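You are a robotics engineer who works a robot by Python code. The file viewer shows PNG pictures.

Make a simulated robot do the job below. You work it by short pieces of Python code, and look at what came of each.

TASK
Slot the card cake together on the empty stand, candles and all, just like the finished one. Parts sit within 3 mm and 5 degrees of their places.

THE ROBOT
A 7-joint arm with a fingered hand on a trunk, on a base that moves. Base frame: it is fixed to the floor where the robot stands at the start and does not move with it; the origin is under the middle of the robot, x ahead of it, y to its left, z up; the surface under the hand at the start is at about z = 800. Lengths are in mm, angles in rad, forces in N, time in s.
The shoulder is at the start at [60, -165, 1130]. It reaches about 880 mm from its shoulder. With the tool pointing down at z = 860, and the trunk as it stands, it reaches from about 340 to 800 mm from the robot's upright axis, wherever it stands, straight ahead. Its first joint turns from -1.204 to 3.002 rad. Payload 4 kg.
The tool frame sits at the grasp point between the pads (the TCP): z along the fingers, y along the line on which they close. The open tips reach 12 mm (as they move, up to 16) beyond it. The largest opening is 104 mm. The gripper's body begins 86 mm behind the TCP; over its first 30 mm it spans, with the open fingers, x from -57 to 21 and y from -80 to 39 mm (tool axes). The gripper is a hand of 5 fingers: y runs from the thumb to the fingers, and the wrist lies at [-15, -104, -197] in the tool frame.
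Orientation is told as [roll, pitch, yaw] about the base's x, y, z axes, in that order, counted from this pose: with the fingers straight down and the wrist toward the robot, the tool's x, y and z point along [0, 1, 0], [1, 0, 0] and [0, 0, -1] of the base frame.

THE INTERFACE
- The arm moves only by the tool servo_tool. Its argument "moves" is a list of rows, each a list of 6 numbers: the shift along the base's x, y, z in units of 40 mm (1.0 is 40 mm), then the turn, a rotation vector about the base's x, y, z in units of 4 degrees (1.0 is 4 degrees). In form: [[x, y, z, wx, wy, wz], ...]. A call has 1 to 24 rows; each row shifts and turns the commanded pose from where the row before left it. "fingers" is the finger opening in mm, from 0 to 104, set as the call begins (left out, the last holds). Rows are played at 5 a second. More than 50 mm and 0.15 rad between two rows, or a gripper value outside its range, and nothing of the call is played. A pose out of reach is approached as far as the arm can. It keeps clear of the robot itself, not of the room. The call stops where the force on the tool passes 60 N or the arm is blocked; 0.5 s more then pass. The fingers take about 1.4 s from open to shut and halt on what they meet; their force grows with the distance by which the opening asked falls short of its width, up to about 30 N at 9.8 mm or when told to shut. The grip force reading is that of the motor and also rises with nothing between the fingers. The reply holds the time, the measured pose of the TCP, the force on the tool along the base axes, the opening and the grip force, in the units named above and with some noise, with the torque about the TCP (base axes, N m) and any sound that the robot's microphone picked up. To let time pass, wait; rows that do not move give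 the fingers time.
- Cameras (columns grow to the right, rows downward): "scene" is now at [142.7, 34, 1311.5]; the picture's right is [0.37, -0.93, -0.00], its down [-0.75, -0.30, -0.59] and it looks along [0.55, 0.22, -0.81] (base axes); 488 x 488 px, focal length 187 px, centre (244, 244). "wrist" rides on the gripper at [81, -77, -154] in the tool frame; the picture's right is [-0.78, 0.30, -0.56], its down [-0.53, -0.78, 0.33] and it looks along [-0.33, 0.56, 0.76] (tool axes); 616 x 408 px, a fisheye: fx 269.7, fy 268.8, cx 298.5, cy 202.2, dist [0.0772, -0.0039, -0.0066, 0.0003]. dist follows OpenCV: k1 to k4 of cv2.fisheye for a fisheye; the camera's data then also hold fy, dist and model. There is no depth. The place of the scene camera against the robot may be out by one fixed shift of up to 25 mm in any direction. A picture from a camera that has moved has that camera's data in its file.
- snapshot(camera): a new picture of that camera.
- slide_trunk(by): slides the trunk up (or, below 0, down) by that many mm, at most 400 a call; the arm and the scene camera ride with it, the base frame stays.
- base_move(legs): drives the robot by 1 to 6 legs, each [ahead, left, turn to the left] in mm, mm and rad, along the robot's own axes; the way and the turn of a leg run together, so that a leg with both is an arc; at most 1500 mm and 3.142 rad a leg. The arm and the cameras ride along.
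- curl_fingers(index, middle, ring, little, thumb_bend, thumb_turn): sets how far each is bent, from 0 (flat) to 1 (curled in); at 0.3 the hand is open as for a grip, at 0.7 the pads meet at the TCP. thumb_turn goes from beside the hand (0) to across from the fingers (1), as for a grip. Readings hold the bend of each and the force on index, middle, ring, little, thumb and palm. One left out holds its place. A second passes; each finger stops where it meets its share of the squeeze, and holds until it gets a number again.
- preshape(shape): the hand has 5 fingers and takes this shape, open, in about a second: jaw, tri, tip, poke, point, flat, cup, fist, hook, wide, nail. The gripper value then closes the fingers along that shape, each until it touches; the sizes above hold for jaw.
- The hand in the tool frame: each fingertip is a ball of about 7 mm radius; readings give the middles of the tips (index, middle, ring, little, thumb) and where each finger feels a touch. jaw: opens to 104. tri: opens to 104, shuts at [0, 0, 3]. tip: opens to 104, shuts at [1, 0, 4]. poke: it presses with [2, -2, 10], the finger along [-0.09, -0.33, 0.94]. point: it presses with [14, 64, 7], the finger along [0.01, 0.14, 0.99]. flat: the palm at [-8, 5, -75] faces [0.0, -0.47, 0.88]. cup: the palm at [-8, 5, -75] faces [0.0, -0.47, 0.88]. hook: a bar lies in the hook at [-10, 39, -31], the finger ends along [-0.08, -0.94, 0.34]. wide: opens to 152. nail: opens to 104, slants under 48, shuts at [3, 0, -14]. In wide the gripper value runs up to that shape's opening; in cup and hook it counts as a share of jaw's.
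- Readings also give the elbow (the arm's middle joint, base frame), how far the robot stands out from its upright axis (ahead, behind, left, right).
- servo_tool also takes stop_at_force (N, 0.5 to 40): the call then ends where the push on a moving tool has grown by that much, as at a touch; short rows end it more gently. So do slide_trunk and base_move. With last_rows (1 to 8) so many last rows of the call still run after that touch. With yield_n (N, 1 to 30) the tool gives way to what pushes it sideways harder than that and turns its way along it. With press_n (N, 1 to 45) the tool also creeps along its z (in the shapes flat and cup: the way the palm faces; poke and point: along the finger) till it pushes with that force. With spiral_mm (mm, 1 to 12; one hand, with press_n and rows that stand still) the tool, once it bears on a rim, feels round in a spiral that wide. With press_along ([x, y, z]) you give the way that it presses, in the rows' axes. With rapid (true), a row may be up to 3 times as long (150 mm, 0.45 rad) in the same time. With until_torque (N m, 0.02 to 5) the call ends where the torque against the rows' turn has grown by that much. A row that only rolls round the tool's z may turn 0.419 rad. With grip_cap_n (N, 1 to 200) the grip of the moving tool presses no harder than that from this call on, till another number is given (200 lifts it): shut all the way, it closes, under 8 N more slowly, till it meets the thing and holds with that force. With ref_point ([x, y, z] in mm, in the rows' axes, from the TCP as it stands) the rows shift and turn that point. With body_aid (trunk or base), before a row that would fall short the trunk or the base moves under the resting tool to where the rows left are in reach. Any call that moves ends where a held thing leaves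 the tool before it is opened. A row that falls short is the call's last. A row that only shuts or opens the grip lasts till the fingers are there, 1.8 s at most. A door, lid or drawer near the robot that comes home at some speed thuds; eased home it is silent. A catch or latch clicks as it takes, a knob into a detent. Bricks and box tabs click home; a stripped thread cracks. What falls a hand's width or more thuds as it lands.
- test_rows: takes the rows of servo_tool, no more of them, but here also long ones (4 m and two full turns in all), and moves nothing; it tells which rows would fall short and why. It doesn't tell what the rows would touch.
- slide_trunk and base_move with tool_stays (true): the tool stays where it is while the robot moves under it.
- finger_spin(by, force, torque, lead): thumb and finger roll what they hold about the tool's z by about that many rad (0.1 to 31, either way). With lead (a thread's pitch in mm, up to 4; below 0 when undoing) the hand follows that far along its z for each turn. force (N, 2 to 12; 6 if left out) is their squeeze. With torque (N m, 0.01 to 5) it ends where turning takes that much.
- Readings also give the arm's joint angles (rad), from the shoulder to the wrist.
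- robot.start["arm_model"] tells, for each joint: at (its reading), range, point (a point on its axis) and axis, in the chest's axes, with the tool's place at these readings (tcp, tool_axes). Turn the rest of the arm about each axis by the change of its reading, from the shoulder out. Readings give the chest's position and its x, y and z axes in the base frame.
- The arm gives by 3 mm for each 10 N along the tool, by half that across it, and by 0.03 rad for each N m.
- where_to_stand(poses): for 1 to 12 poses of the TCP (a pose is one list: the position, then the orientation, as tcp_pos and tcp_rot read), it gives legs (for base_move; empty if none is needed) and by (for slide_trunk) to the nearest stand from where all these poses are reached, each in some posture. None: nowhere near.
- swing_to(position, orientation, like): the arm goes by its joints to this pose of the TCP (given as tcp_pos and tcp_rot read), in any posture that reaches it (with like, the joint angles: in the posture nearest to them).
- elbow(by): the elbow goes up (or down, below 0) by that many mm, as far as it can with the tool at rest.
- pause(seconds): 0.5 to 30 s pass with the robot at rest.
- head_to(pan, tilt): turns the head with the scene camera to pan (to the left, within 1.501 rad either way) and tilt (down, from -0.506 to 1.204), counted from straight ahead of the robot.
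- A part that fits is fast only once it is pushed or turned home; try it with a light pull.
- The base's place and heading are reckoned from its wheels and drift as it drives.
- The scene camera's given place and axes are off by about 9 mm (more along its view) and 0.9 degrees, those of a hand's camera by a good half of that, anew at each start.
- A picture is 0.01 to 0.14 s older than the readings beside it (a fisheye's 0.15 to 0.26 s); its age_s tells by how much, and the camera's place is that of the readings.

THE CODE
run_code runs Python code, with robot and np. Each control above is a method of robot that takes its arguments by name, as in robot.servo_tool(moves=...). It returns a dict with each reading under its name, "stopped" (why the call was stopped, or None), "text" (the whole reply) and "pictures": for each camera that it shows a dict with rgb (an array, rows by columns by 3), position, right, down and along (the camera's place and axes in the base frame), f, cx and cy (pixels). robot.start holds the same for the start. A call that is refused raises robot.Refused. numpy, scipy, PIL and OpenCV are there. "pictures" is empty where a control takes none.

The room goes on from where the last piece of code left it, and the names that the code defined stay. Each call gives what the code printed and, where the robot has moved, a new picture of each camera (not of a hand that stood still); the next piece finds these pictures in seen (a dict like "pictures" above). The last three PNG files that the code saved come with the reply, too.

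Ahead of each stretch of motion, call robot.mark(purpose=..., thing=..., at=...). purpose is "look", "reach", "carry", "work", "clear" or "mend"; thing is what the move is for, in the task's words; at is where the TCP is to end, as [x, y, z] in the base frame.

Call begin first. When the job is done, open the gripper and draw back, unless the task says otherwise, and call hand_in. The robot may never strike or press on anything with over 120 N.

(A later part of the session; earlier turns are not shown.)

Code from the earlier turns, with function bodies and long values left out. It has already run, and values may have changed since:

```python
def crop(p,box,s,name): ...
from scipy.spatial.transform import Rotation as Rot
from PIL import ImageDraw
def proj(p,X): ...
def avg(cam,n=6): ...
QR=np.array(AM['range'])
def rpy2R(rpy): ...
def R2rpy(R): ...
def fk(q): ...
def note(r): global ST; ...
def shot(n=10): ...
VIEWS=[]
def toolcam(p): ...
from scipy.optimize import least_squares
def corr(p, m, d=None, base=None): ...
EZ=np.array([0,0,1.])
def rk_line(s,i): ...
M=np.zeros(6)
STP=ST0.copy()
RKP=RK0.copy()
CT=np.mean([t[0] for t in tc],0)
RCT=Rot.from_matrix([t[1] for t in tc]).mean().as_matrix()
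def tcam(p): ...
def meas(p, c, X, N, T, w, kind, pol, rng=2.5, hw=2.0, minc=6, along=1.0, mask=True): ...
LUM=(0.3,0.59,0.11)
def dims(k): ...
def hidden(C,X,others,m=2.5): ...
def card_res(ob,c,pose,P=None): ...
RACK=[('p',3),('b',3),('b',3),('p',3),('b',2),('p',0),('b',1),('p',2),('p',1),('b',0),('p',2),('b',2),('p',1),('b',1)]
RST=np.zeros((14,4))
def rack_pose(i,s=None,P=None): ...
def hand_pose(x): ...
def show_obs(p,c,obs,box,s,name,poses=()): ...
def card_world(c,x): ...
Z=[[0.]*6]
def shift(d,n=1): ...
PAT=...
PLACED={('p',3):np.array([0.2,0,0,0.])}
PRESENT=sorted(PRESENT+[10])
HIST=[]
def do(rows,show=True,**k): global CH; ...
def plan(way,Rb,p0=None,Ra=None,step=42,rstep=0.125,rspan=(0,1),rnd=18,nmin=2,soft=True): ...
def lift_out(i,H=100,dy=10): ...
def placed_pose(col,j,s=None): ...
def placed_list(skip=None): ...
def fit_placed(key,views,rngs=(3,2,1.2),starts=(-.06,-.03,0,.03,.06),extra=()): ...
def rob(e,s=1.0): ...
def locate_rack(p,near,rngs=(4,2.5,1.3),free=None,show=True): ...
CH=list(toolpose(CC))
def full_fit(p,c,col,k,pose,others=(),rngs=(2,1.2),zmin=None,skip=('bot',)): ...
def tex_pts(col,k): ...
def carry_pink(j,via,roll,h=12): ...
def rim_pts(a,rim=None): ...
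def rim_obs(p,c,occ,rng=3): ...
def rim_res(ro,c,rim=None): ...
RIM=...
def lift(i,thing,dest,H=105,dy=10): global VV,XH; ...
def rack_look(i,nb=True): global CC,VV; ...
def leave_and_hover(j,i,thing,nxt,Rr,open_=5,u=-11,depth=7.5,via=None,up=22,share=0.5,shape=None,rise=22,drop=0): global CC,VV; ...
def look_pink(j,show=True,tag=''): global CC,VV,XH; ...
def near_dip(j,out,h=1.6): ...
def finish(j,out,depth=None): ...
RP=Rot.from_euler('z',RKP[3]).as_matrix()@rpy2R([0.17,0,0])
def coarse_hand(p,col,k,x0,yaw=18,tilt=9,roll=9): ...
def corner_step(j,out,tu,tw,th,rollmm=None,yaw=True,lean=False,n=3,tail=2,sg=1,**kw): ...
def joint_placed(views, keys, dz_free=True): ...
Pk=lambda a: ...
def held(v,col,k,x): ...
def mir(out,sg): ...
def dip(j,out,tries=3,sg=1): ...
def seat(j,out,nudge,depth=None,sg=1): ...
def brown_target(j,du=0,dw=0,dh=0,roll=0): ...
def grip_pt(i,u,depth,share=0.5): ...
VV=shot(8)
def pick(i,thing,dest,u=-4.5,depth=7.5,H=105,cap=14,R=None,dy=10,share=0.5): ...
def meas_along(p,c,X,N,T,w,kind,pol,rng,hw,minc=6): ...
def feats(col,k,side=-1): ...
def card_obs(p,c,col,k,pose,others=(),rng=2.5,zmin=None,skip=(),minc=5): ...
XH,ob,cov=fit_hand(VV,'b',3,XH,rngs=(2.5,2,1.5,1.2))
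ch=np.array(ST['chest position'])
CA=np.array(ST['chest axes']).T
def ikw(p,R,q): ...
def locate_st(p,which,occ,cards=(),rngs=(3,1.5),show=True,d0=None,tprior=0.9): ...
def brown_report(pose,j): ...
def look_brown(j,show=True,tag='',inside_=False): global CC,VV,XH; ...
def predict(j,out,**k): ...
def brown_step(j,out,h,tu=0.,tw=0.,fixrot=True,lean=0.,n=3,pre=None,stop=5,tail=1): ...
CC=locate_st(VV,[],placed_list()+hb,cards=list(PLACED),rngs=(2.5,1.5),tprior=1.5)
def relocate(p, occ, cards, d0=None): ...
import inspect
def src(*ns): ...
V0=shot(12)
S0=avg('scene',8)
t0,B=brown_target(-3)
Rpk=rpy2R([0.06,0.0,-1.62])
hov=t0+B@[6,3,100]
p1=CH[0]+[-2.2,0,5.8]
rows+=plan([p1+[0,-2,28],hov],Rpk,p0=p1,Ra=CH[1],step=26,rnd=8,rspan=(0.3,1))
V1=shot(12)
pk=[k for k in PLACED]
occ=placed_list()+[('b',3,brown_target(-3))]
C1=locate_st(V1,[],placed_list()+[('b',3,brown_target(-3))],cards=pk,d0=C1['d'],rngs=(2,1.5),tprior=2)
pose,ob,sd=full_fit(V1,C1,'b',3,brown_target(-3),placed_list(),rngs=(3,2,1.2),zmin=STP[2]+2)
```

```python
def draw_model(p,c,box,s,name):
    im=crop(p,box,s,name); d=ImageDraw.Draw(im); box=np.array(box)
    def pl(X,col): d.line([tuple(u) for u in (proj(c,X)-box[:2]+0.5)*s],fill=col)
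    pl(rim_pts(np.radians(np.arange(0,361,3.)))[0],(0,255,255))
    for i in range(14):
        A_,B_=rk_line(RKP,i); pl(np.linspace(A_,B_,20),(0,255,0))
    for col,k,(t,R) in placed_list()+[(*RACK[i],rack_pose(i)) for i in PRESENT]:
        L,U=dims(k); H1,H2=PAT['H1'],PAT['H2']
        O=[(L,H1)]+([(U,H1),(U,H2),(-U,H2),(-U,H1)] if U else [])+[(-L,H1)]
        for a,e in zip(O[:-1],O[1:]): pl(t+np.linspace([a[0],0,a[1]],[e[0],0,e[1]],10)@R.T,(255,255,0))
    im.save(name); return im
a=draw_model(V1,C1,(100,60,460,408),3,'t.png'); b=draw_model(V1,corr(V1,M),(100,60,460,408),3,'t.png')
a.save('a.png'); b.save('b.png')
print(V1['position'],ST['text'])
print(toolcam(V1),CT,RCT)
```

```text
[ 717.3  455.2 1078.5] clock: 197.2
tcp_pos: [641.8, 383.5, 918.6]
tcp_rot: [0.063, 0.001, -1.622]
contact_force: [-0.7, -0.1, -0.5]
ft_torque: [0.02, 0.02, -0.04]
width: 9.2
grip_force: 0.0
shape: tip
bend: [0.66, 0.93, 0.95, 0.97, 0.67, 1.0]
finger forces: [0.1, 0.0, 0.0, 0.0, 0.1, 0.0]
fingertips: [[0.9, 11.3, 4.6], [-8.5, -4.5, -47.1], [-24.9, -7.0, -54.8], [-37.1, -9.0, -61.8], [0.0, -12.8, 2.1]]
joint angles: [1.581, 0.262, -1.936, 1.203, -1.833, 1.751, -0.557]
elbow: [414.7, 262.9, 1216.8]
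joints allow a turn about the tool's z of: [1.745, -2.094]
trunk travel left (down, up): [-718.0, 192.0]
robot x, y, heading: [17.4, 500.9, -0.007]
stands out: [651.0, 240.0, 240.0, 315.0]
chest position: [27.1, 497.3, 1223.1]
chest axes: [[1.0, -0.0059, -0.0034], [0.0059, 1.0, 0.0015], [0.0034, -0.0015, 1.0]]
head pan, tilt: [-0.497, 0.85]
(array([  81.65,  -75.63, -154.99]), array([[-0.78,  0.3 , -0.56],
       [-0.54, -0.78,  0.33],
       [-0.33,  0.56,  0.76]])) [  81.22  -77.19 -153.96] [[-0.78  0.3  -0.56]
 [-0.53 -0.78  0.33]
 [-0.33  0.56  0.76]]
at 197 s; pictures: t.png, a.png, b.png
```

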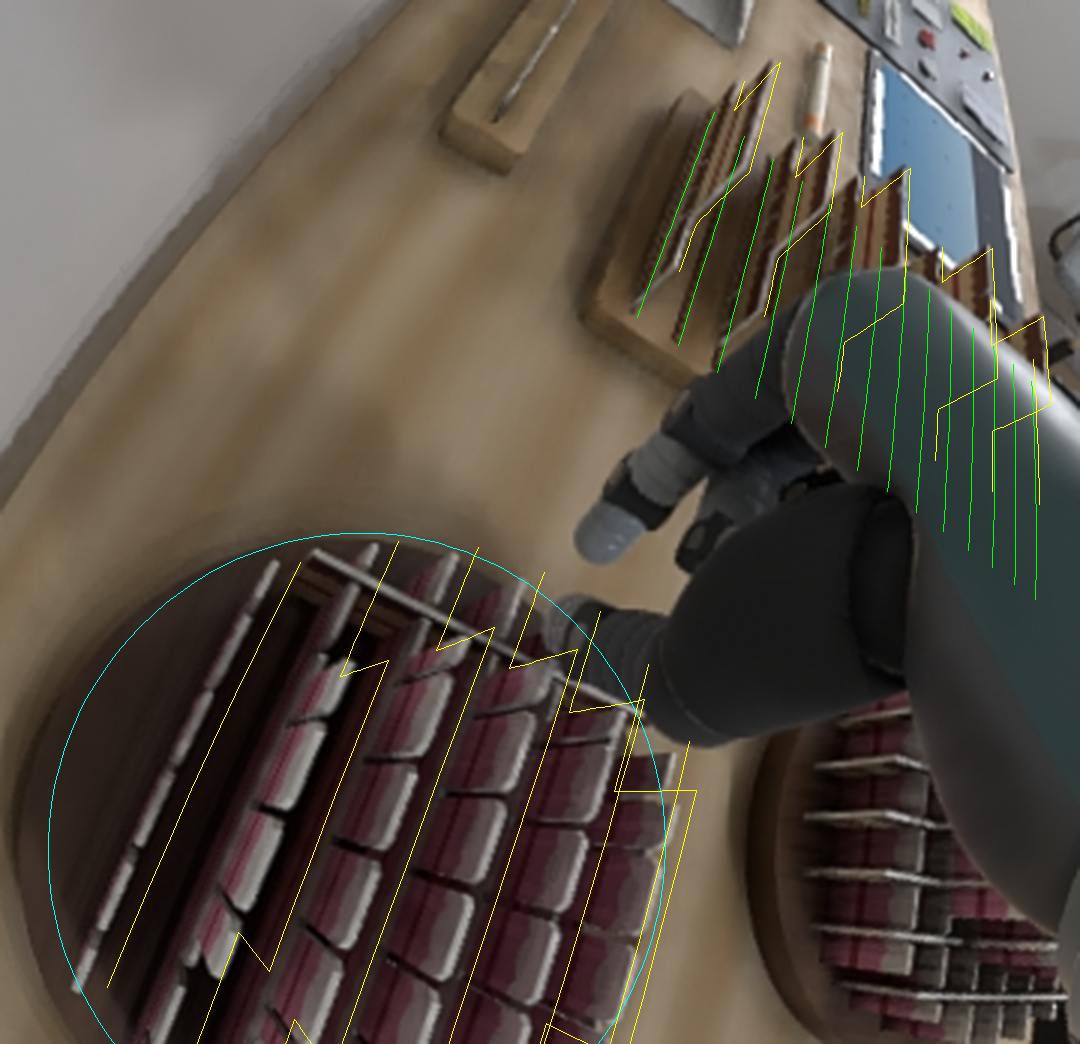

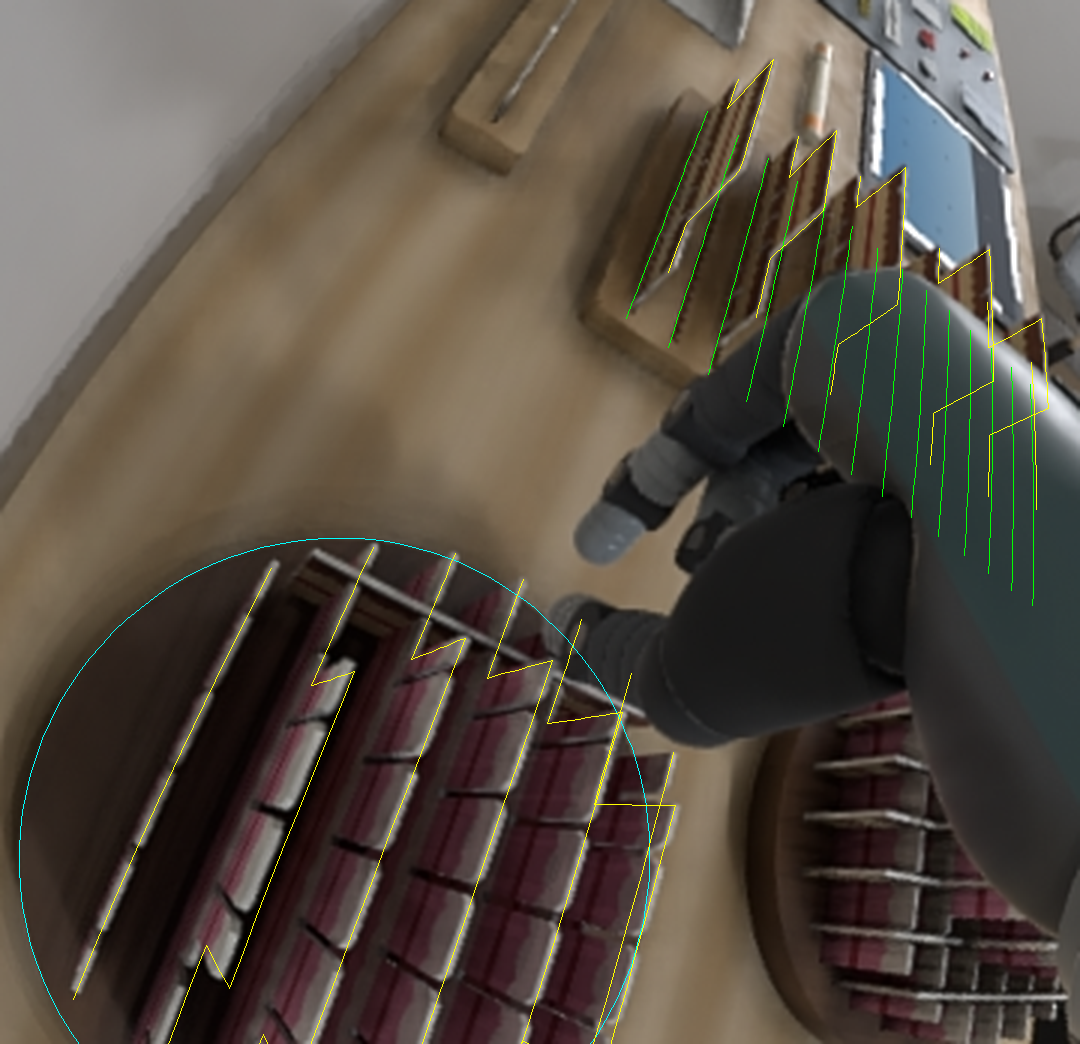

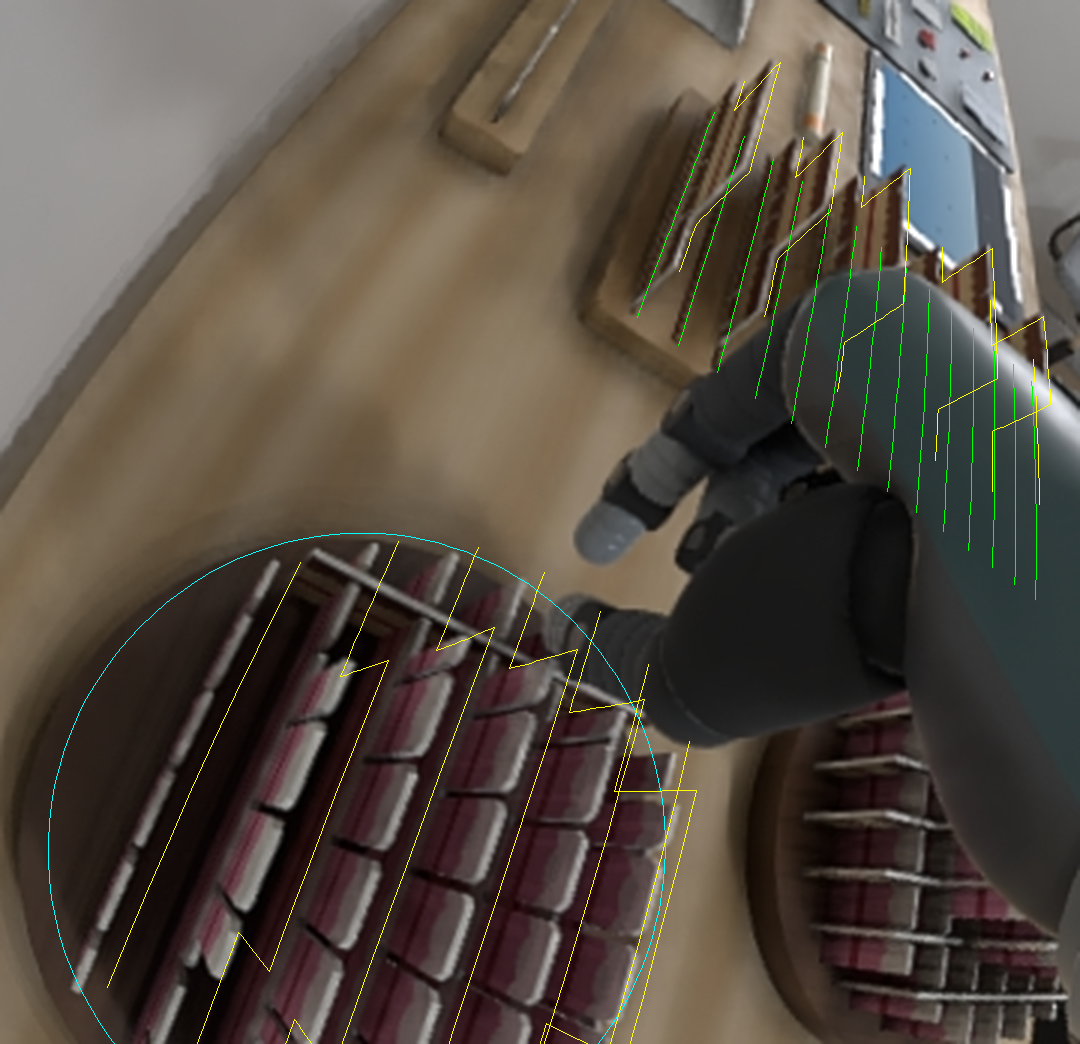

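```python
print(STP,RIM)
def fit_stand_view(p,d0,keys,occ,rngs=(3,2,1.5),rp=0.02,tp=3,show=True):
    d=np.array(d0,float)
    for rng in rngs:
        c=corr(p,M,d); ro=rim_obs(p,c,occ,rng)
        co=[(card_obs(p,c,key[0],abs(key[1]),placed_pose(*key),[o_ for o_ in occ if np.linalg.norm(o_[2][0]-placed_pose(*key)[0])>0.5 or o_[0]!=key[0]],rng,zmin=STP[2]+3,skip=('bot',)),placed_pose(*key)) for key in keys]
        def F(d):
            c=corr(p,M,d); return np.concatenate([rob(rim_res(ro,c)/0.25,1.2),(d-d0)/[0.0015,0.0015,rp,tp,tp,0.9]]+[rob(card_res(o_,c,ps)/0.3)*0.4 for o_,ps in co])
        so=least_squares(F,d,x_scale=[.001]*3+[1]*3); d=so.x
    c=corr(p,M,d); c['d']=d; e=np.concatenate([card_res(o_,c,ps) for o_,ps in co]); sd=np.sqrt(np.diag(np.linalg.inv(so.jac.T@so.jac)))
    if show: print('rim',len(ro[0]),'%.2f'%np.median(np.abs(rim_res(ro,c))),'cards',[sum(len(x[2]) for x in o_) for o_,_ in co],'mad %.2f'%np.median(np.abs(e)),'inl',(np.abs(e)<0.3).sum(),'d',d[:3]*1000,d[3:],'sd',sd[:3]*1000,sd[3:])
    return c
for k in PLACED: PLACED[k][1:]=[0,0,0]
occ=placed_list()+[('b',3,brown_target(-3))]
keys=[('p',j) for j in (-2,-1,0,1,2)]
for d0 in ([0,0,.003,-6.1,-5.6,-0.5],[0,0,.012,-6.1,-5.6,-0.5],[0,0,-.008,-6.1,-5.6,-0.5]): c=fit_stand_view(V1,np.array(d0),keys,occ)
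print('V0')
for d0 in ([0,0,.003,-6.1,-5.6,-0.5],[0,0,.003,-2.7,.5,-0.5],[0,0,.003,-5,-2,-0.5]): c0_=fit_stand_view(V0,np.array(d0),keys,occ,rngs=(4,3,2,1.5))
CR=locate_rack(V1,13,show=True)
for v in VIEWS[-9:]: print(v['id'],v['st']['clock'],v['st']['tcp_pos'],v['st']['contact_force'])
```

```text
[637.15 450.72 819.84  -0.02  22.   176.55 171.15 153.05 117.05] [637.27 450.68 102.03]
rim 21 0.13 cards [53, 57, 200, 235, 0] mad 0.07 inl 526 d [-0.17 -0.85 12.72] [-5.57 -5.65 -1.57] sd [1.27 1.14 1.36] [0.14 0.15 0.19]
rim 21 0.13 cards [53, 57, 200, 235, 0] mad 0.07 inl 526 d [-0.18 -0.85 12.77] [-5.57 -5.65 -1.57] sd [1.27 1.14 1.36] [0.14 0.15 0.19]
rim 21 0.12 cards [53, 57, 200, 235, 0] mad 0.07 inl 526 d [-0.16 -0.85 12.66] [-5.58 -5.65 -1.57] sd [1.27 1.14 1.36] [0.14 0.15 0.19]
V0
rim 23 0.18 cards [101, 0, 4, 0, 133] mad 0.25 inl 138 d [-0.84 -2.89  6.35] [-4.79 -8.35 -1.63] sd [1.37 1.2  1.92] [0.17 0.2  0.18]
rim 12 0.62 cards [83, 0, 0, 0, 118] mad 0.28 inl 105 d [ 0.17 -0.34  9.06] [-2.12 -2.72 -0.16] sd [1.46 1.19 2.82] [0.21 0.32 0.24]
rim 14 0.35 cards [88, 0, 4, 0, 133] mad 0.23 inl 134 d [-0.14  0.36  6.63] [-4.57 -2.91 -1.27] sd [1.46 1.15 1.88] [0.16 0.28 0.2 ]
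rack locate n 670 inl 621 grooves 6 d [-0.19  1.37 -1.99] [-2.3  -0.04  0.58] card [0. 0.] [0. 0.] was 0.0
91 173.9 [566.0, 396.5, 890.9] [0.3, -0.1, 0.6]
92 178.1 [319.8, 80.4, 873.0] [0.1, 0.4, 0.6]
93 181.1 [320.6, 79.8, 846.7] [-0.6, -0.2, 0.0]
94 184.0 [319.7, 77.9, 951.0] [-0.6, 0.8, -0.4]
95 189.7 [584.5, 384.7, 916.2] [0.3, 1.0, -0.3]
96 191.3 [584.5, 386.1, 891.6] [-0.9, -0.1, 0.4]
97 193.0 [582.5, 385.7, 873.7] [-2.2, 0.2, 2.3]
98 193.0 [582.5, 385.7, 873.7] [-2.2, 0.2, 2.3]
99 197.2 [641.8, 383.5, 918.6] [-0.7, -0.1, -0.5]
at 197 s; pictures: none, as the robot has not moved
```

```python
for vid in (95,96):
    v=VIEWS[vid]; oc=placed_list()+[('b',3,card_world(corr(v,M),v['XH']))]
    for d0 in ([0,0,.003,-2,1.5,0],[0,0,.012,-5.6,-5.6,-1]):
        print(vid,end=' '); fit_stand_view(v,np.array(d0),[k for k in PLACED],oc,rngs=(4,3,2,1.5))
    locate_rack(v,13,show=True)
oc=placed_list()
for d0 in ([0,0,.012,-4.8,-8.3,-1.5],[0,0,.012,-5.6,-6.5,-1.5]):
    c0_=fit_stand_view(V0,np.array(d0),[k for k in PLACED],oc,rngs=(3,2,1.5))
locate_rack(V0,13,show=True)
draw_model(V0,c0_,(30,170,330,408),4,'a.png'); 
```

```text
95 rim 30 0.07 cards [130, 135, 18, 17, 0, 183, 83] mad 0.13 inl 416 d [-1.22  0.48 -0.36] [-0.37  0.96  0.36] sd [1.3  0.76 1.43] [0.12 0.19 0.14]
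95 rim 6 0.09 cards [40, 100, 0, 4, 0, 121, 75] mad 0.22 inl 224 d [-0.23 -0.26 -1.35] [-8.02 -7.14 -1.86] sd [1.46 1.18 2.25] [0.2  0.36 0.28]
rack locate n 598 inl 547 grooves 29 d [-1.73  2.22 -0.94] [-0.58  1.07  1.31] card [0. 0.] [0. 0.] was 0.0
96 rim 21 0.12 cards [131, 137, 0, 17, 0, 181, 64] mad 0.17 inl 372 d [-1.36  1.11 -0.86] [-1.98  1.97 -0.05] sd [1.32 0.8  1.48] [0.11 0.19 0.15]
96 rim 6 0.31 cards [57, 94, 0, 0, 0, 33, 47] mad 0.34 inl 102 d [  0.28  -1.19 -11.48] [-7.49 -7.56  0.92] sd [1.48 1.25 2.94] [0.24 0.49 0.33]
rack locate n 600 inl 547 grooves 32 d [-0.63  1.74 -1.8 ] [-2.31  1.44  0.68] card [0. 0.] [0. 0.] was 0.0
rim 25 0.22 cards [13, 134, 0, 3, 0, 99, 29] mad 0.26 inl 156 d [-0.66 -2.97  7.68] [-4.66 -8.48 -1.63] sd [1.37 1.2  1.83] [0.16 0.2  0.17]
rim 21 0.14 cards [8, 138, 0, 4, 0, 100, 23] mad 0.27 inl 148 d [-0.64 -2.7   5.81] [-4.85 -8.44 -1.8 ] sd [1.37 1.15 1.92] [0.16 0.2  0.17]
rack locate n 593 inl 552 grooves 32 d [-2.67  0.29 -2.89] [-0.77 -0.84  1.28] card [0. 0.] [0. 0.] was 0.0
at 197 s; pictures: a.png
```

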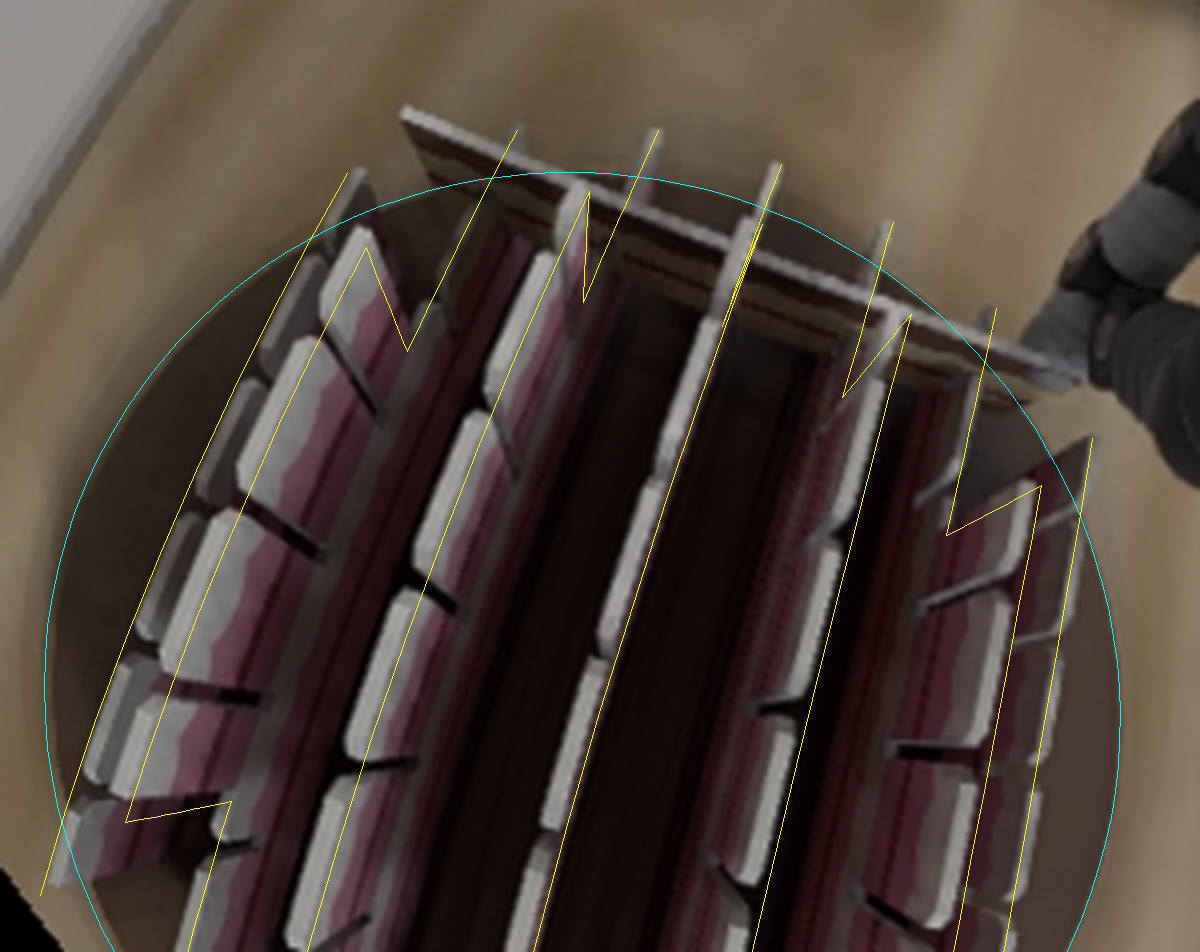

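```python
def rim_only(p,d0,occ,rp=0.002):
    d=np.array(d0,float)
    for rng in (3,2,1.5):
        c=corr(p,M,d); a=np.radians(np.arange(0,360,2.)); X,N=rim_pts(a); T=np.cross(EZ,N)
        uv,nr,ok,off,pk=meas(p,c,X,N,T,LUM,'edge',1,rng=rng,minc=10); dv=X-c['position']
        ok&=((dv*N).sum(1)>8)&~hidden(c['position'],X,occ,8); ro=(a[ok],uv[ok],nr[ok])
        so=least_squares(lambda d:np.r_[rob(rim_res(ro,corr(p,M,d))/0.25,1.2),(d-d0)/[rp,rp,1e-4,5,5,5]],d,x_scale=[.001]*3+[1]*3); d=so.x
    sd=np.sqrt(np.diag(np.linalg.inv(so.jac.T@so.jac)))
    print('rim n',ok.sum(),'angles',np.degrees(a[ok][[0,-1]]),'d',d[:3]*1000,d[3:],'sd',sd[3:]); print(np.round(np.degrees(ro[0])[::3]),rim_res(ro,corr(p,M,d))[::3]); return d,ro
occ=placed_list()+[('b',3,brown_target(-3))]
rim_only(V1,np.array([0,0,.0127,-5.57,-5.65,-1.57]),occ)
rim_only(V0,np.array([0,0,.0127,-4.7,-8.4,-1.57]),occ)
rim_only(VIEWS[96],np.array([0,0,0,-2,2,0]),occ)
rim_only(VIEWS[95],np.array([0,0,0,-.4,1,0]),occ)
C1=fit_stand_view(V1,np.array([0,0,.0127,-5.57,-5.65,-1.57]),keys,occ)
for j in (-2,-1,0,1):
    ps,ob,sd=full_fit(V1,C1,'p',abs(j),placed_pose('p',j),placed_list(('p',j))+[occ[-1]],zmin=STP[2]+3); print(j,ps[0]-placed_pose('p',j)[0],Rot.from_matrix(ps[1]@placed_pose('p',j)[1].T).as_rotvec()*1000,sd[:3])
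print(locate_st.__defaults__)
```

```text
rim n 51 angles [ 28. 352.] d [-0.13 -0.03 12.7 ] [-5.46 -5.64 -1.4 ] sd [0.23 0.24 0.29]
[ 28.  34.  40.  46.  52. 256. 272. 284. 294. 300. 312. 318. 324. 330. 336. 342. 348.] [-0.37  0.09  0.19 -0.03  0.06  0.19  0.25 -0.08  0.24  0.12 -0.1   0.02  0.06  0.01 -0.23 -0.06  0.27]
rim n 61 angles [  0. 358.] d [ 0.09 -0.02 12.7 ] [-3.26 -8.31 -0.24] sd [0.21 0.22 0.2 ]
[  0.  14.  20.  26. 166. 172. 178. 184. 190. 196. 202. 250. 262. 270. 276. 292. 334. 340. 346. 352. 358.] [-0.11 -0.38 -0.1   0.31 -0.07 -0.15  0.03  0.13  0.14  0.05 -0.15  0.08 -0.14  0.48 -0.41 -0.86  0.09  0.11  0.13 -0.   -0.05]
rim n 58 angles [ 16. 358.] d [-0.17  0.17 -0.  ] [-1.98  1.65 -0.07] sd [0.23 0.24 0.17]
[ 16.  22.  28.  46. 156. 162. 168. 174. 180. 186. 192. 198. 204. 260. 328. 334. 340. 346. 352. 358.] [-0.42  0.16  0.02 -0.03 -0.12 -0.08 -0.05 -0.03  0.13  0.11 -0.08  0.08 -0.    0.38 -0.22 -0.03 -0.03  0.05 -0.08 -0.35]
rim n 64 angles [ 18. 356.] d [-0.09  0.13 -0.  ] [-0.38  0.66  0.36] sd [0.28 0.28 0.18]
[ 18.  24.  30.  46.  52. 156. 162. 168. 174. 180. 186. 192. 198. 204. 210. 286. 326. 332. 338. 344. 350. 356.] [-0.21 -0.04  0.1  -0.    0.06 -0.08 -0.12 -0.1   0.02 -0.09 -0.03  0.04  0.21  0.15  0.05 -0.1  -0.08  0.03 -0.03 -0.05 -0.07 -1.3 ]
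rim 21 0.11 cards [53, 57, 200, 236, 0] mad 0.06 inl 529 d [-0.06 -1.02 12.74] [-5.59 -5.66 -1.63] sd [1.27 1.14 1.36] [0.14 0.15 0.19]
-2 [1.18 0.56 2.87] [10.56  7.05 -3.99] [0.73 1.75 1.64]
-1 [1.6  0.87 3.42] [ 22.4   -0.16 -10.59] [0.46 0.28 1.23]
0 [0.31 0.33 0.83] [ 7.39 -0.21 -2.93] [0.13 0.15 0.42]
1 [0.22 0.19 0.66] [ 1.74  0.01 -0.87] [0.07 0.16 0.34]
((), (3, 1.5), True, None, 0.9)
at 197 s; pictures: none, as the robot has not moved
```

```python
STP_OLD=STP.copy(); RIM_OLD=np.array(RIM).copy()
STP[0]+=4.0; STP[1]+=7.3; STP[3]-=0.0137
RIM=np.array(RIM,float); RIM[0]+=4.0; RIM[1]+=7.3
PLACED['b',-3]=np.zeros(4)
C1=locate_st(V1,[],placed_list(),cards=list(PLACED),rngs=(4,2.5,1.5),tprior=1.5)
print(QR.T, robot.start['arm_model'].keys() if hasattr(robot.start['arm_model'],'keys') else '')
print('ch',ch,'CA',CA)
ch=np.array(ST['chest position']); CA=np.array(ST['chest axes']).T
q0=np.array(ST['joint angles'])
print(fk(q0)[0], CA.T@(np.array(ST['tcp_pos'])-ch))
rng_=np.random.default_rng(0)
def best_ik(p,R,n=12,seed=None):
    out=[]
    for k in range(n):
        q=seed if (k==0 and seed is not None) else QR[:,0]+(QR[:,1]-QR[:,0])*rng_.uniform(.15,.85,7)
        q,e,m,pts=ikw(p,R,q)
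        if e<1.5: out.append((m,q,CA@pts[3]+ch))
    out.sort(key=lambda x:-x[0]); return out
for name,p,rpy in [('j3 yaw-',brown_target(3)[0]+[-53,0,80],[0.19,-0.06,-1.73]),('j3 yaw+',brown_target(3)[0]+[53,0,80],[0.19,-0.06,1.41]),
                   ('j2 yaw-',brown_target(2)[0]+[0,0,120],[0.,-0.06,-1.6]),('j2 yaw+',brown_target(2)[0]+[0,0,120],[0.,-0.06,1.54]),('j-2 yaw+',brown_target(-2)[0]+[0,0,120],[0.,-0.06,1.54])]:
    o=best_ik(p,rpy2R(rpy),seed=q0); print(name,len(o))
    for m,q,e in o[:4]: print('   %.2f'%m,q,e)
```

```text
locate rim 18 mad 0.11 cards [22, 0, 235, 199, 58, 53, 0, 70] mad 0.08 d [-0.91 -0.92  0.13] [-2.51  1.83 -1.55]
[[-1.15 -0.4  -2.57  0.03 -2.86 -2.01 -3.  ]
 [ 2.97  2.57  2.57  2.51  2.86  2.01  3.  ]] dict_keys(['at', 'range', 'point', 'axis', 'slides', 'tcp', 'tool_axes'])
ch [  22.3  495.5 1199.2] CA [[ 1.    0.01  0.  ]
 [-0.01  1.   -0.  ]
 [-0.    0.    1.  ]]
[475.3 107.8 -72.1] [ 616.41 -110.63 -302.24]
j3 yaw- 1
   0.09 [ 1.27  0.04 -2.29  0.42 -1.92  1.91  0.82] [ 407.74  365.97 1125.65]
j3 yaw+ 0
j2 yaw- 3
   0.08 [ 1.34 -0.02 -2.18  0.12 -2.    1.88  0.34] [ 412.21  385.22 1152.88]
   0.08 [ 1.34 -0.02 -2.18  0.12 -1.99  1.88  0.34] [ 412.29  385.18 1153.26]
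   0.08 [ 1.35 -0.02 -2.19  0.12 -1.99  1.88  0.34] [ 412.38  385.14 1153.62]
j2 yaw+ 4
   0.17 [ 1.91 -0.23  2.07  0.45  1.62  1.    2.1 ] [ 396.25  429.01 1316.09]
   0.16 [ 1.9  -0.24  2.05  0.45  1.64  1.01  2.1 ] [ 395.67  432.41 1314.45]
   0.15 [ 1.9  -0.25  2.04  0.45  1.65  1.02  2.1 ] [ 395.53  433.25 1314.03]
   0.11 [ 1.88 -0.29  1.95  0.45  1.73  1.07  2.09] [ 393.27  445.59 1307.09]
j-2 yaw+ 4
   0.40 [ 1.04  0.57 -1.57  0.47  1.88 -1.61  0.01] [ 355.11  184.12 1082.29]
   0.37 [ 1.03  0.56 -1.53  0.47  1.85 -1.63  0.01] [ 354.57  187.71 1077.55]
   0.35 [ 1.    0.54 -1.48  0.47  1.81 -1.66  0.01] [ 353.85  193.07 1071.11]
   0.24 [ 1.87 -0.16  1.89  0.48  1.68  1.15  1.97] [ 405.51  400.95 1308.89]
at 197 s; pictures: none, as the robot has not moved
```

```python
q0=np.array(robot.start['arm_model']['at'])
import types,builtins
def gnames(co):
    import dis
    s={i.argval for i in dis.get_instructions(co) if i.opname in('LOAD_GLOBAL',)}
    for k in co.co_consts:
        if isinstance(k,types.CodeType): s|=gnames(k)
    return s
used={}
for n,v in list(globals().items()):
    if inspect.isfunction(v) and v.__globals__ is globals():
        for g in gnames(v.__code__):
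            if g in globals() and not callable(globals()[g]) and not inspect.ismodule(globals()[g]): used.setdefault(g,[]).append(n)
print({k:v[:3] for k,v in used.items()})
qn=np.array(ST['joint angles'])
print(fk(qn)[0], CA.T@(np.array(ST['tcp_pos'])-ch))
for name,p,rpy in [('j3 yaw-',brown_target(3)[0]+[-53,0,80],[0.19,-0.06,-1.73]),('j3 yaw+',brown_target(3)[0]+[53,0,80],[0.19,-0.06,1.41]),
                   ('j2 yaw-',brown_target(2)[0]+[0,0,120],[0.,-0.06,-1.6]),('j2 yaw+',brown_target(2)[0]+[0,0,120],[0.,-0.06,1.54]),('j-2 yaw+',brown_target(-2)[0]+[0,0,120],[0.,-0.06,1.54])]:
    o=best_ik(p,rpy2R(rpy),seed=qn); print(name,len(o))
    for m,q,e in o[:4]: print('   %.2f'%m,q,e)
```

```text
{'robot': ['avg', 'shot', 'do'], 'R0': ['rpy2R', 'R2rpy'], 'q0': ['fk'], 'JP': ['fk'], 'JA': ['fk'], 'T0p': ['fk'], 'T0R': ['fk'], 'QR': ['ik', 'best_ik'], 'LOG': ['note'], 'ST': ['cur', 'shot', 'jog'], 'CH': ['plan', 'do', 'look_pink'], 'Z': ['go', 'jog', 'cardmove'], 'VIEWS': ['shot'], 'HM': ['masked'], 'OUT': ['masked'], 'HMo': ['masked'], 'OB': ['run_ba'], 'DV': ['run_ba'], 'RKP': ['run_ba', 'rface', 'rack_pt'], 'STP': ['run_ba', 'locate', 'stand_frame'], 'M': ['run_ba', 'toolpose', 'tcam'], 'CT': ['toolpose', 'tcam'], 'RCT': ['toolpose', 'tcam'], 'EZ': ['rack_pt', 'rack_pose', 'pink_target'], 'LUM': ['feats', 'rim_obs', '_feats'], 'FCACHE': ['feats'], 'PAT': ['inside', 'card_obs', 'card_res'], 'RST': ['rack_pose', 'fit_rack_card', 'locate_rack'], 'RACK': ['rack_pose', 'fit_rack_card', 'locate_rack'], 'RT': ['hand_pose', 'in_hand', 'coarse_hand'], 'keys': ['F'], 'vs': ['F'], 'HV': ['F'], 'OBS': ['F'], 'ids': ['F'], 'HO': ['F'], 'CC': ['look_pink', 'jog', 'cardmove'], 'HIST': ['look_pink', 'fix', 'pick'], 'XH': ['look_pink', 'cardmove', 'carry_pink'], 'VV': ['look_pink', 'leave_and_hover',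 'after_grip'], 'PRESENT': ['locate_rack', 'lift', 'rack_look'], 'PLACED': ['placed_pose', 'placed_list', 'fit_placed'], 'RIM': ['rim_pts'], 'CA': ['ikw', 'best_ik'], 'ch': ['ikw', 'best_ik'], 'rng_': ['best_ik']}
[ 614.77 -112.19 -299.56] [ 616.41 -110.63 -302.24]
j3 yaw- 2
   0.22 [ 1.57 -0.12 -2.06  1.09 -1.66  1.79 -0.17] [ 419.03  387.84 1213.61]
   0.21 [ 1.57 -0.12 -2.06  1.09 -1.66  1.79 -0.17] [ 419.05  387.67 1213.29]
j3 yaw+ 0
j2 yaw- 3
   0.17 [ 1.58 -0.14 -2.    0.79 -1.68  1.84 -0.67] [ 417.77  395.56 1217.78]
   0.17 [ 1.58 -0.14 -2.    0.79 -1.68  1.84 -0.67] [ 417.8   395.37 1217.35]
   0.15 [ 1.56 -0.13 -1.95  0.79 -1.73  1.86 -0.67] [ 418.08  393.13 1212.12]
j2 yaw+ 8
   0.85 [ 1.43  0.44 -1.61  1.12 -1.03  1.02  2.05] [ 394.56  203.13 1177.58]
   0.84 [ 1.37  0.44 -1.49  1.12 -1.13  1.07  2.09] [ 391.8   203.5  1160.77]
   0.79 [ 1.21  0.41 -1.18  1.12  1.75 -1.22 -1.  ] [ 384.    213.23 1117.83]
   0.74 [ 1.16  0.39 -1.08  1.12  1.66 -1.27 -1.  ] [ 381.16  219.42 1103.8 ]
j-2 yaw+ 7
   0.85 [ 1.34  0.61 -1.44  1.14 -1.1   1.16  1.96] [ 365.67  154.13 1158.99]
   0.72 [ 1.19  0.57 -1.14  1.14  1.82 -1.29 -1.13] [ 359.96  163.67 1119.93]
   0.71 [ 1.18  0.56 -1.11  1.14  1.8  -1.3  -1.12] [ 359.48  165.04 1116.44]
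   0.67 [ 1.44  0.61 -1.62  1.14  2.19 -1.08 -1.23] [ 369.62  153.39 1183.24]
at 197 s; pictures: none, as the robot has not moved
```

```python
g=grip_pt(2,-53,7.5,0.5); print(g,R2rpy(RP),RST[2],HIST[-6:])
hov=g+[0,0,25]
rows=plan([[600,330,945],[470,170,950],hov+[4,0,48],hov],RP,rspan=(0.02,0.75),rnd=22)
print(len(rows),robot.test_rows(moves=rows)['text'])
P_=CH[0]+np.cumsum(np.array(rows)[:,:3]*40,0); print(P_)
```

```text
[342.    77.36 848.17] [ 0.17  0.   -0.04] [ 0.08  0.04  0.01 -0.  ] [('seat', array([567.53, 399.06, 859.48]), array([-1.5 ,  0.9 , -0.09]), array([ 0.27, -1.71, -1.19])), ('rack hover', array([318.58,  79.65, 873.15]), array([-0.36,  1.34,  0.5 ]), array([-2.23, -1.63, -0.18])), ('grip', array([319.72,  79.68, 848.65]), array([0.84, 2.06, 1.  ]), array([-1.49, -2.99,  0.97])), ('hover', array([584.37, 384.98, 915.16]), array([-0.12,  1.4 , -1.61]), array([1.3 , 5.27, 3.88])), ('in slots', array([582.85, 385.75, 892.13]), array([-1.39,  0.55,  0.38]), array([ 0.18,  4.62, -2.  ])), ('meshed', array([580.23, 386.08, 872.84]), array([-2.27,  0.38, -0.86]), array([-2.02,  1.36, -0.18]))]
20 every row is in reach
fingertips at the last pose, as now bent (base frame): [[353.0, 79.0, 868.0], [337.0, 61.0, 917.0], [333.0, 44.0, 922.0], [331.0, 31.0, 927.0], [329.0, 79.0, 869.0]]
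[[635.93 374.43 923.34]
 [625.77 361.88 929.4 ]
 [610.06 342.45 937.97]
 [593.97 322.59 943.6 ]
 [577.42 302.22 945.71]
 [560.71 281.64 946.51]
 [543.98 261.05 947.15]
 [527.24 240.45 947.8 ]
 [510.51 219.86 948.44]
 [493.72 199.34 949.01]
 [476.37 179.48 948.84]
 [457.4  161.55 946.53]
 [436.95 145.38 942.27]
 [416.09 129.72 937.46]
 [391.18 111.11 931.64]
 [360.25  88.21 921.38]
 [346.09  78.75 900.34]
 [343.2   77.59 883.88]
 [342.3   77.41 875.95]
 [342.    77.36 873.17]]
at 197 s; pictures: scene, wrist
```

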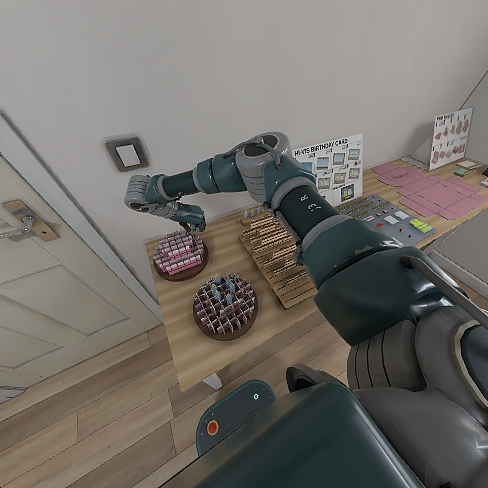

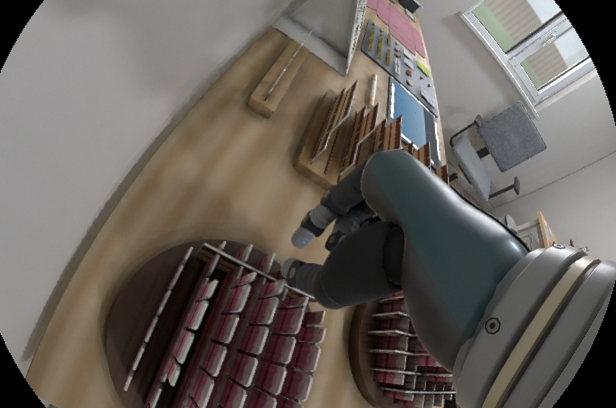

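```python
robot.mark(purpose='reach',thing='second low brown card in the rack',at=list(map(float,g)))
r=do(rows,fingers=9)
print(r['joint angles'],r['elbow'])
rack_look(2)
draw_model(VV,CC,(100,60,460,408),3,'a.png');
```

```text
t 202.3 stop None p [342.7, 76.0, 871.8] rot [0.173, 0.001, -0.047] F [0.5, -0.1, 0.0] T [-0.02, 0.03, 0.03] w 9.2 g 0.0 ff [0.0, 0.1, 0.0, 0.0, 0.0, 0.0]
[1.581, 2.007, -2.119, 2.066, -1.775, 0.44, -2.974] [-44.8, 21.6, 1215.3]
  card 2 153 153 [0.18 0.15] lean 1 was 5
rack locate n 601 inl 544 grooves 54 d [ 0.65 -0.36 -0.03] [-1.14 -0.13 -0.2 ] card [0.23 0.15] [ 0.99 -0.39] was 1.324774731873439
rack hover tool [341.62  75.57 872.62] actual-chain [-0.38 -1.79 -0.55] [ 6.37 -3.4  -0.83]
at 202 s; pictures: scene, wrist, a.png
```

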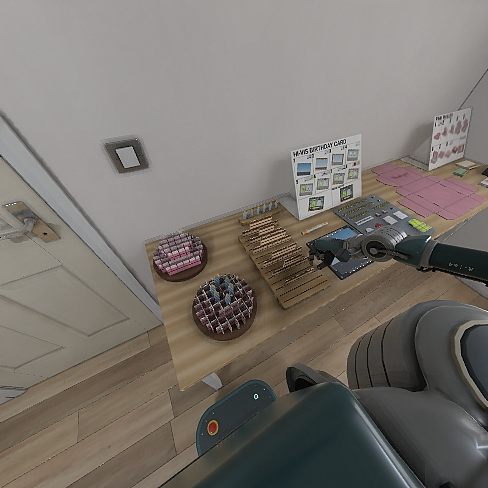

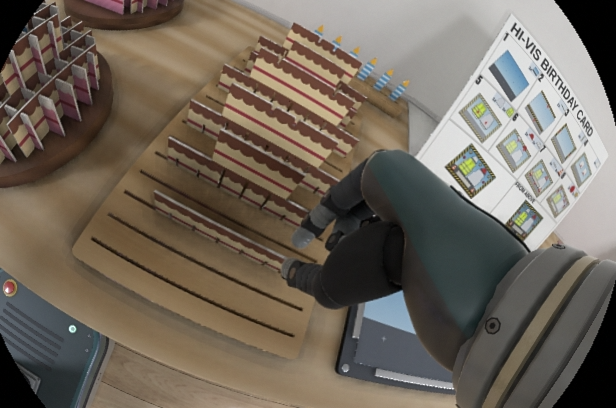

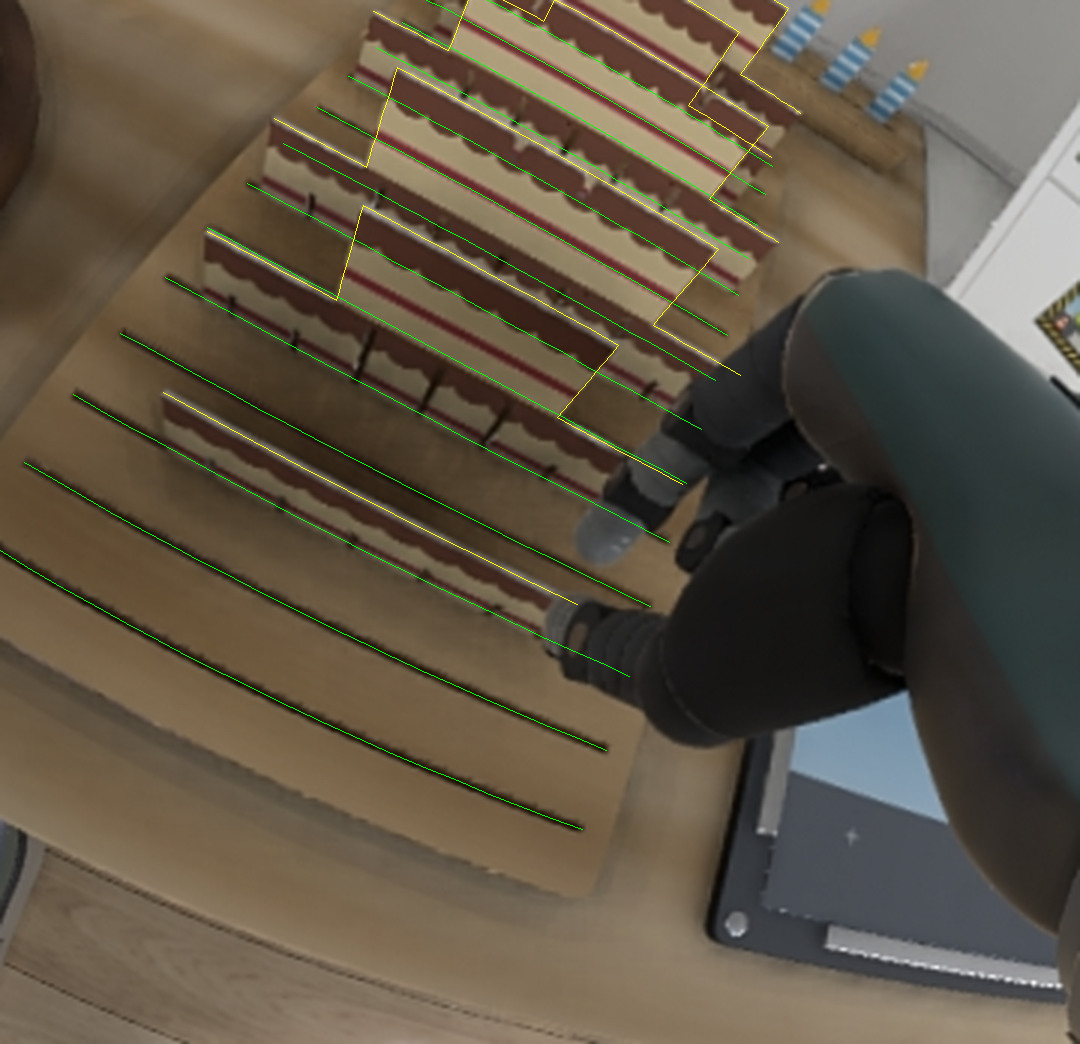

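```python
g=grip_pt(2,-52,7.5,0.5); e=HIST[-1][2]*[0.5,0.5,0]
rows=plan([g-e+[0,0,16.5],g-e],RP,step=9,rnd=2,rspan=(0,0.4))
print(robot.test_rows(moves=rows+lift_out(2,105,0))['text'])
print(ST['text'])
```

```text
every row is in reach
fingertips at the last pose, as now bent (base frame): [[353.0, 81.0, 948.0], [337.0, 63.0, 997.0], [333.0, 46.0, 1002.0], [331.0, 33.0, 1007.0], [329.0, 81.0, 949.0]]
clock: 202.3
tcp_pos: [342.7, 76.0, 871.8]
tcp_rot: [0.173, 0.001, -0.047]
contact_force: [0.5, -0.1, 0.0]
ft_torque: [-0.02, 0.03, 0.03]
width: 9.2
grip_force: 0.0
shape: tip
bend: [0.66, 0.93, 0.95, 0.97, 0.67, 1.0]
finger forces: [0.0, 0.1, 0.0, 0.0, 0.0, 0.0]
fingertips: [[0.9, 11.3, 4.6], [-8.5, -4.5, -47.1], [-24.9, -7.0, -54.8], [-37.1, -9.0, -61.8], [0.0, -12.8, 2.1]]
joint angles: [1.581, 2.007, -2.119, 2.066, -1.775, 0.44, -2.974]
elbow: [-44.8, 21.6, 1215.3]
joints allow a turn about the tool's z of: [0.0, 0.0]
trunk travel left (down, up): [-710.0, 200.0]
robot x, y, heading: [17.4, 500.9, -0.007]
stands out: [364.0, 240.0, 240.0, 550.0]
chest position: [21.6, 494.8, 1226.9]
chest axes: [[1.0, -0.0059, -0.0002], [0.0059, 1.0, 0.0041], [0.0002, -0.0041, 1.0]]
head pan, tilt: [-0.497, 0.85]
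at 202 s; pictures: scene, wrist
```

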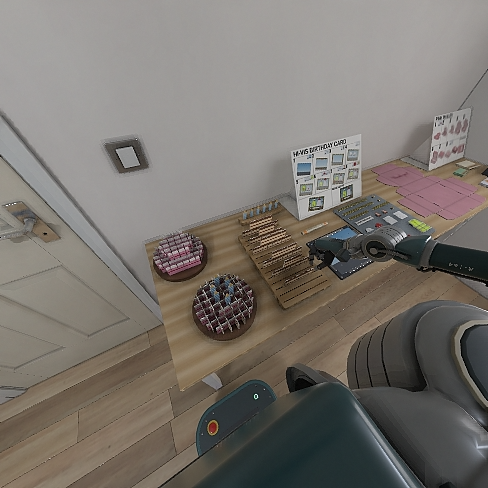

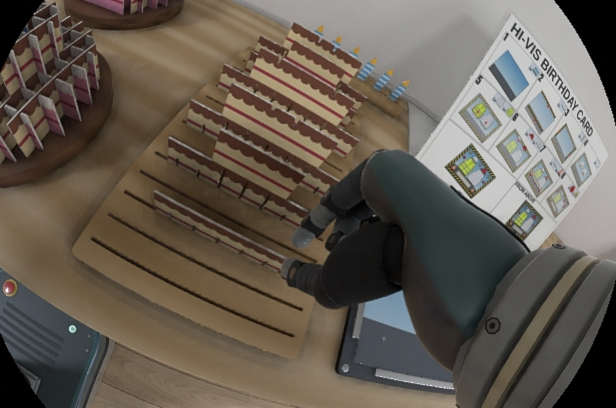

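```python
dest=brown_target(3)[0]+[-52,0,66]
ok=pick(2,'second low brown card',dest,u=-52,depth=7.5,H=105,cap=12,R=RP,dy=0)
print(ok,XH,ST['joint angles'],ST['elbow'])
show_obs(VV,tcam(VV),[VV['ob']] if 'ob' in VV else [],np.array([80,100,400,360]),3.5,'a.png',[('b',3,hand_pose(XH))]);
```

```text
t 203.9 stop None p [343.4, 77.5, 847.7] rot [0.176, -0.002, -0.045] F [0.9, 0.5, 1.0] T [0.0, 0.01, 0.0] w 9.2 g 0.1 ff [0.0, 0.1, 0.1, 0.0, 0.1, 0.0]
t 205.0 stop None p [343.2, 77.3, 847.6] rot [0.173, -0.002, -0.048] F [-0.4, -0.4, -0.5] T [0.0, -0.01, -0.05] w 2.5 g 11.9 ff [10.6, 0.0, 0.0, 0.0, 10.4, 0.0]
   mean force [-0.2, -0.12, 0.24]
   tips [[1.8, 6.3, 3.2], [-9.8, -3.7, -51.1]] [0.6, -3.9, 1.8]
rack locate n 589 inl 540 grooves 51 d [0.13 0.64 0.14] [-0.42 -0.89 -0.31] card [0.72 0.27] [41.17 -0.67] was 31.153305458635018
grip tool [342.61  78.38 847.09] actual-chain [ 0.41 -1.03 -1.07] [ 5.84 -2.25 -0.99]
   lean from tool 21
t 207.1 stop None p [340.5, 79.6, 950.0] rot [0.173, -0.001, -0.046] F [0.4, 0.7, 0.4] T [0.01, 0.03, 0.03] w 2.0 g 11.7 ff [10.5, 0.0, 0.0, 0.0, 10.5, 0.1]
hand fit t [43.33 -9.51 46.64] deg [  3.63 -11.19  -9.06] sd [0.1  0.09 0.26] [0.07 0.33 0.13] n 168 inl 162 mad 0.084
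True [43.33 -9.51 46.64  0.06 -0.2  -0.16] [1.258, 2.077, -1.658, 2.18, -1.571, 0.525, -2.991] [-63.0, 30.3, 1265.6]
at 207 s; pictures: scene, wrist, a.png
```

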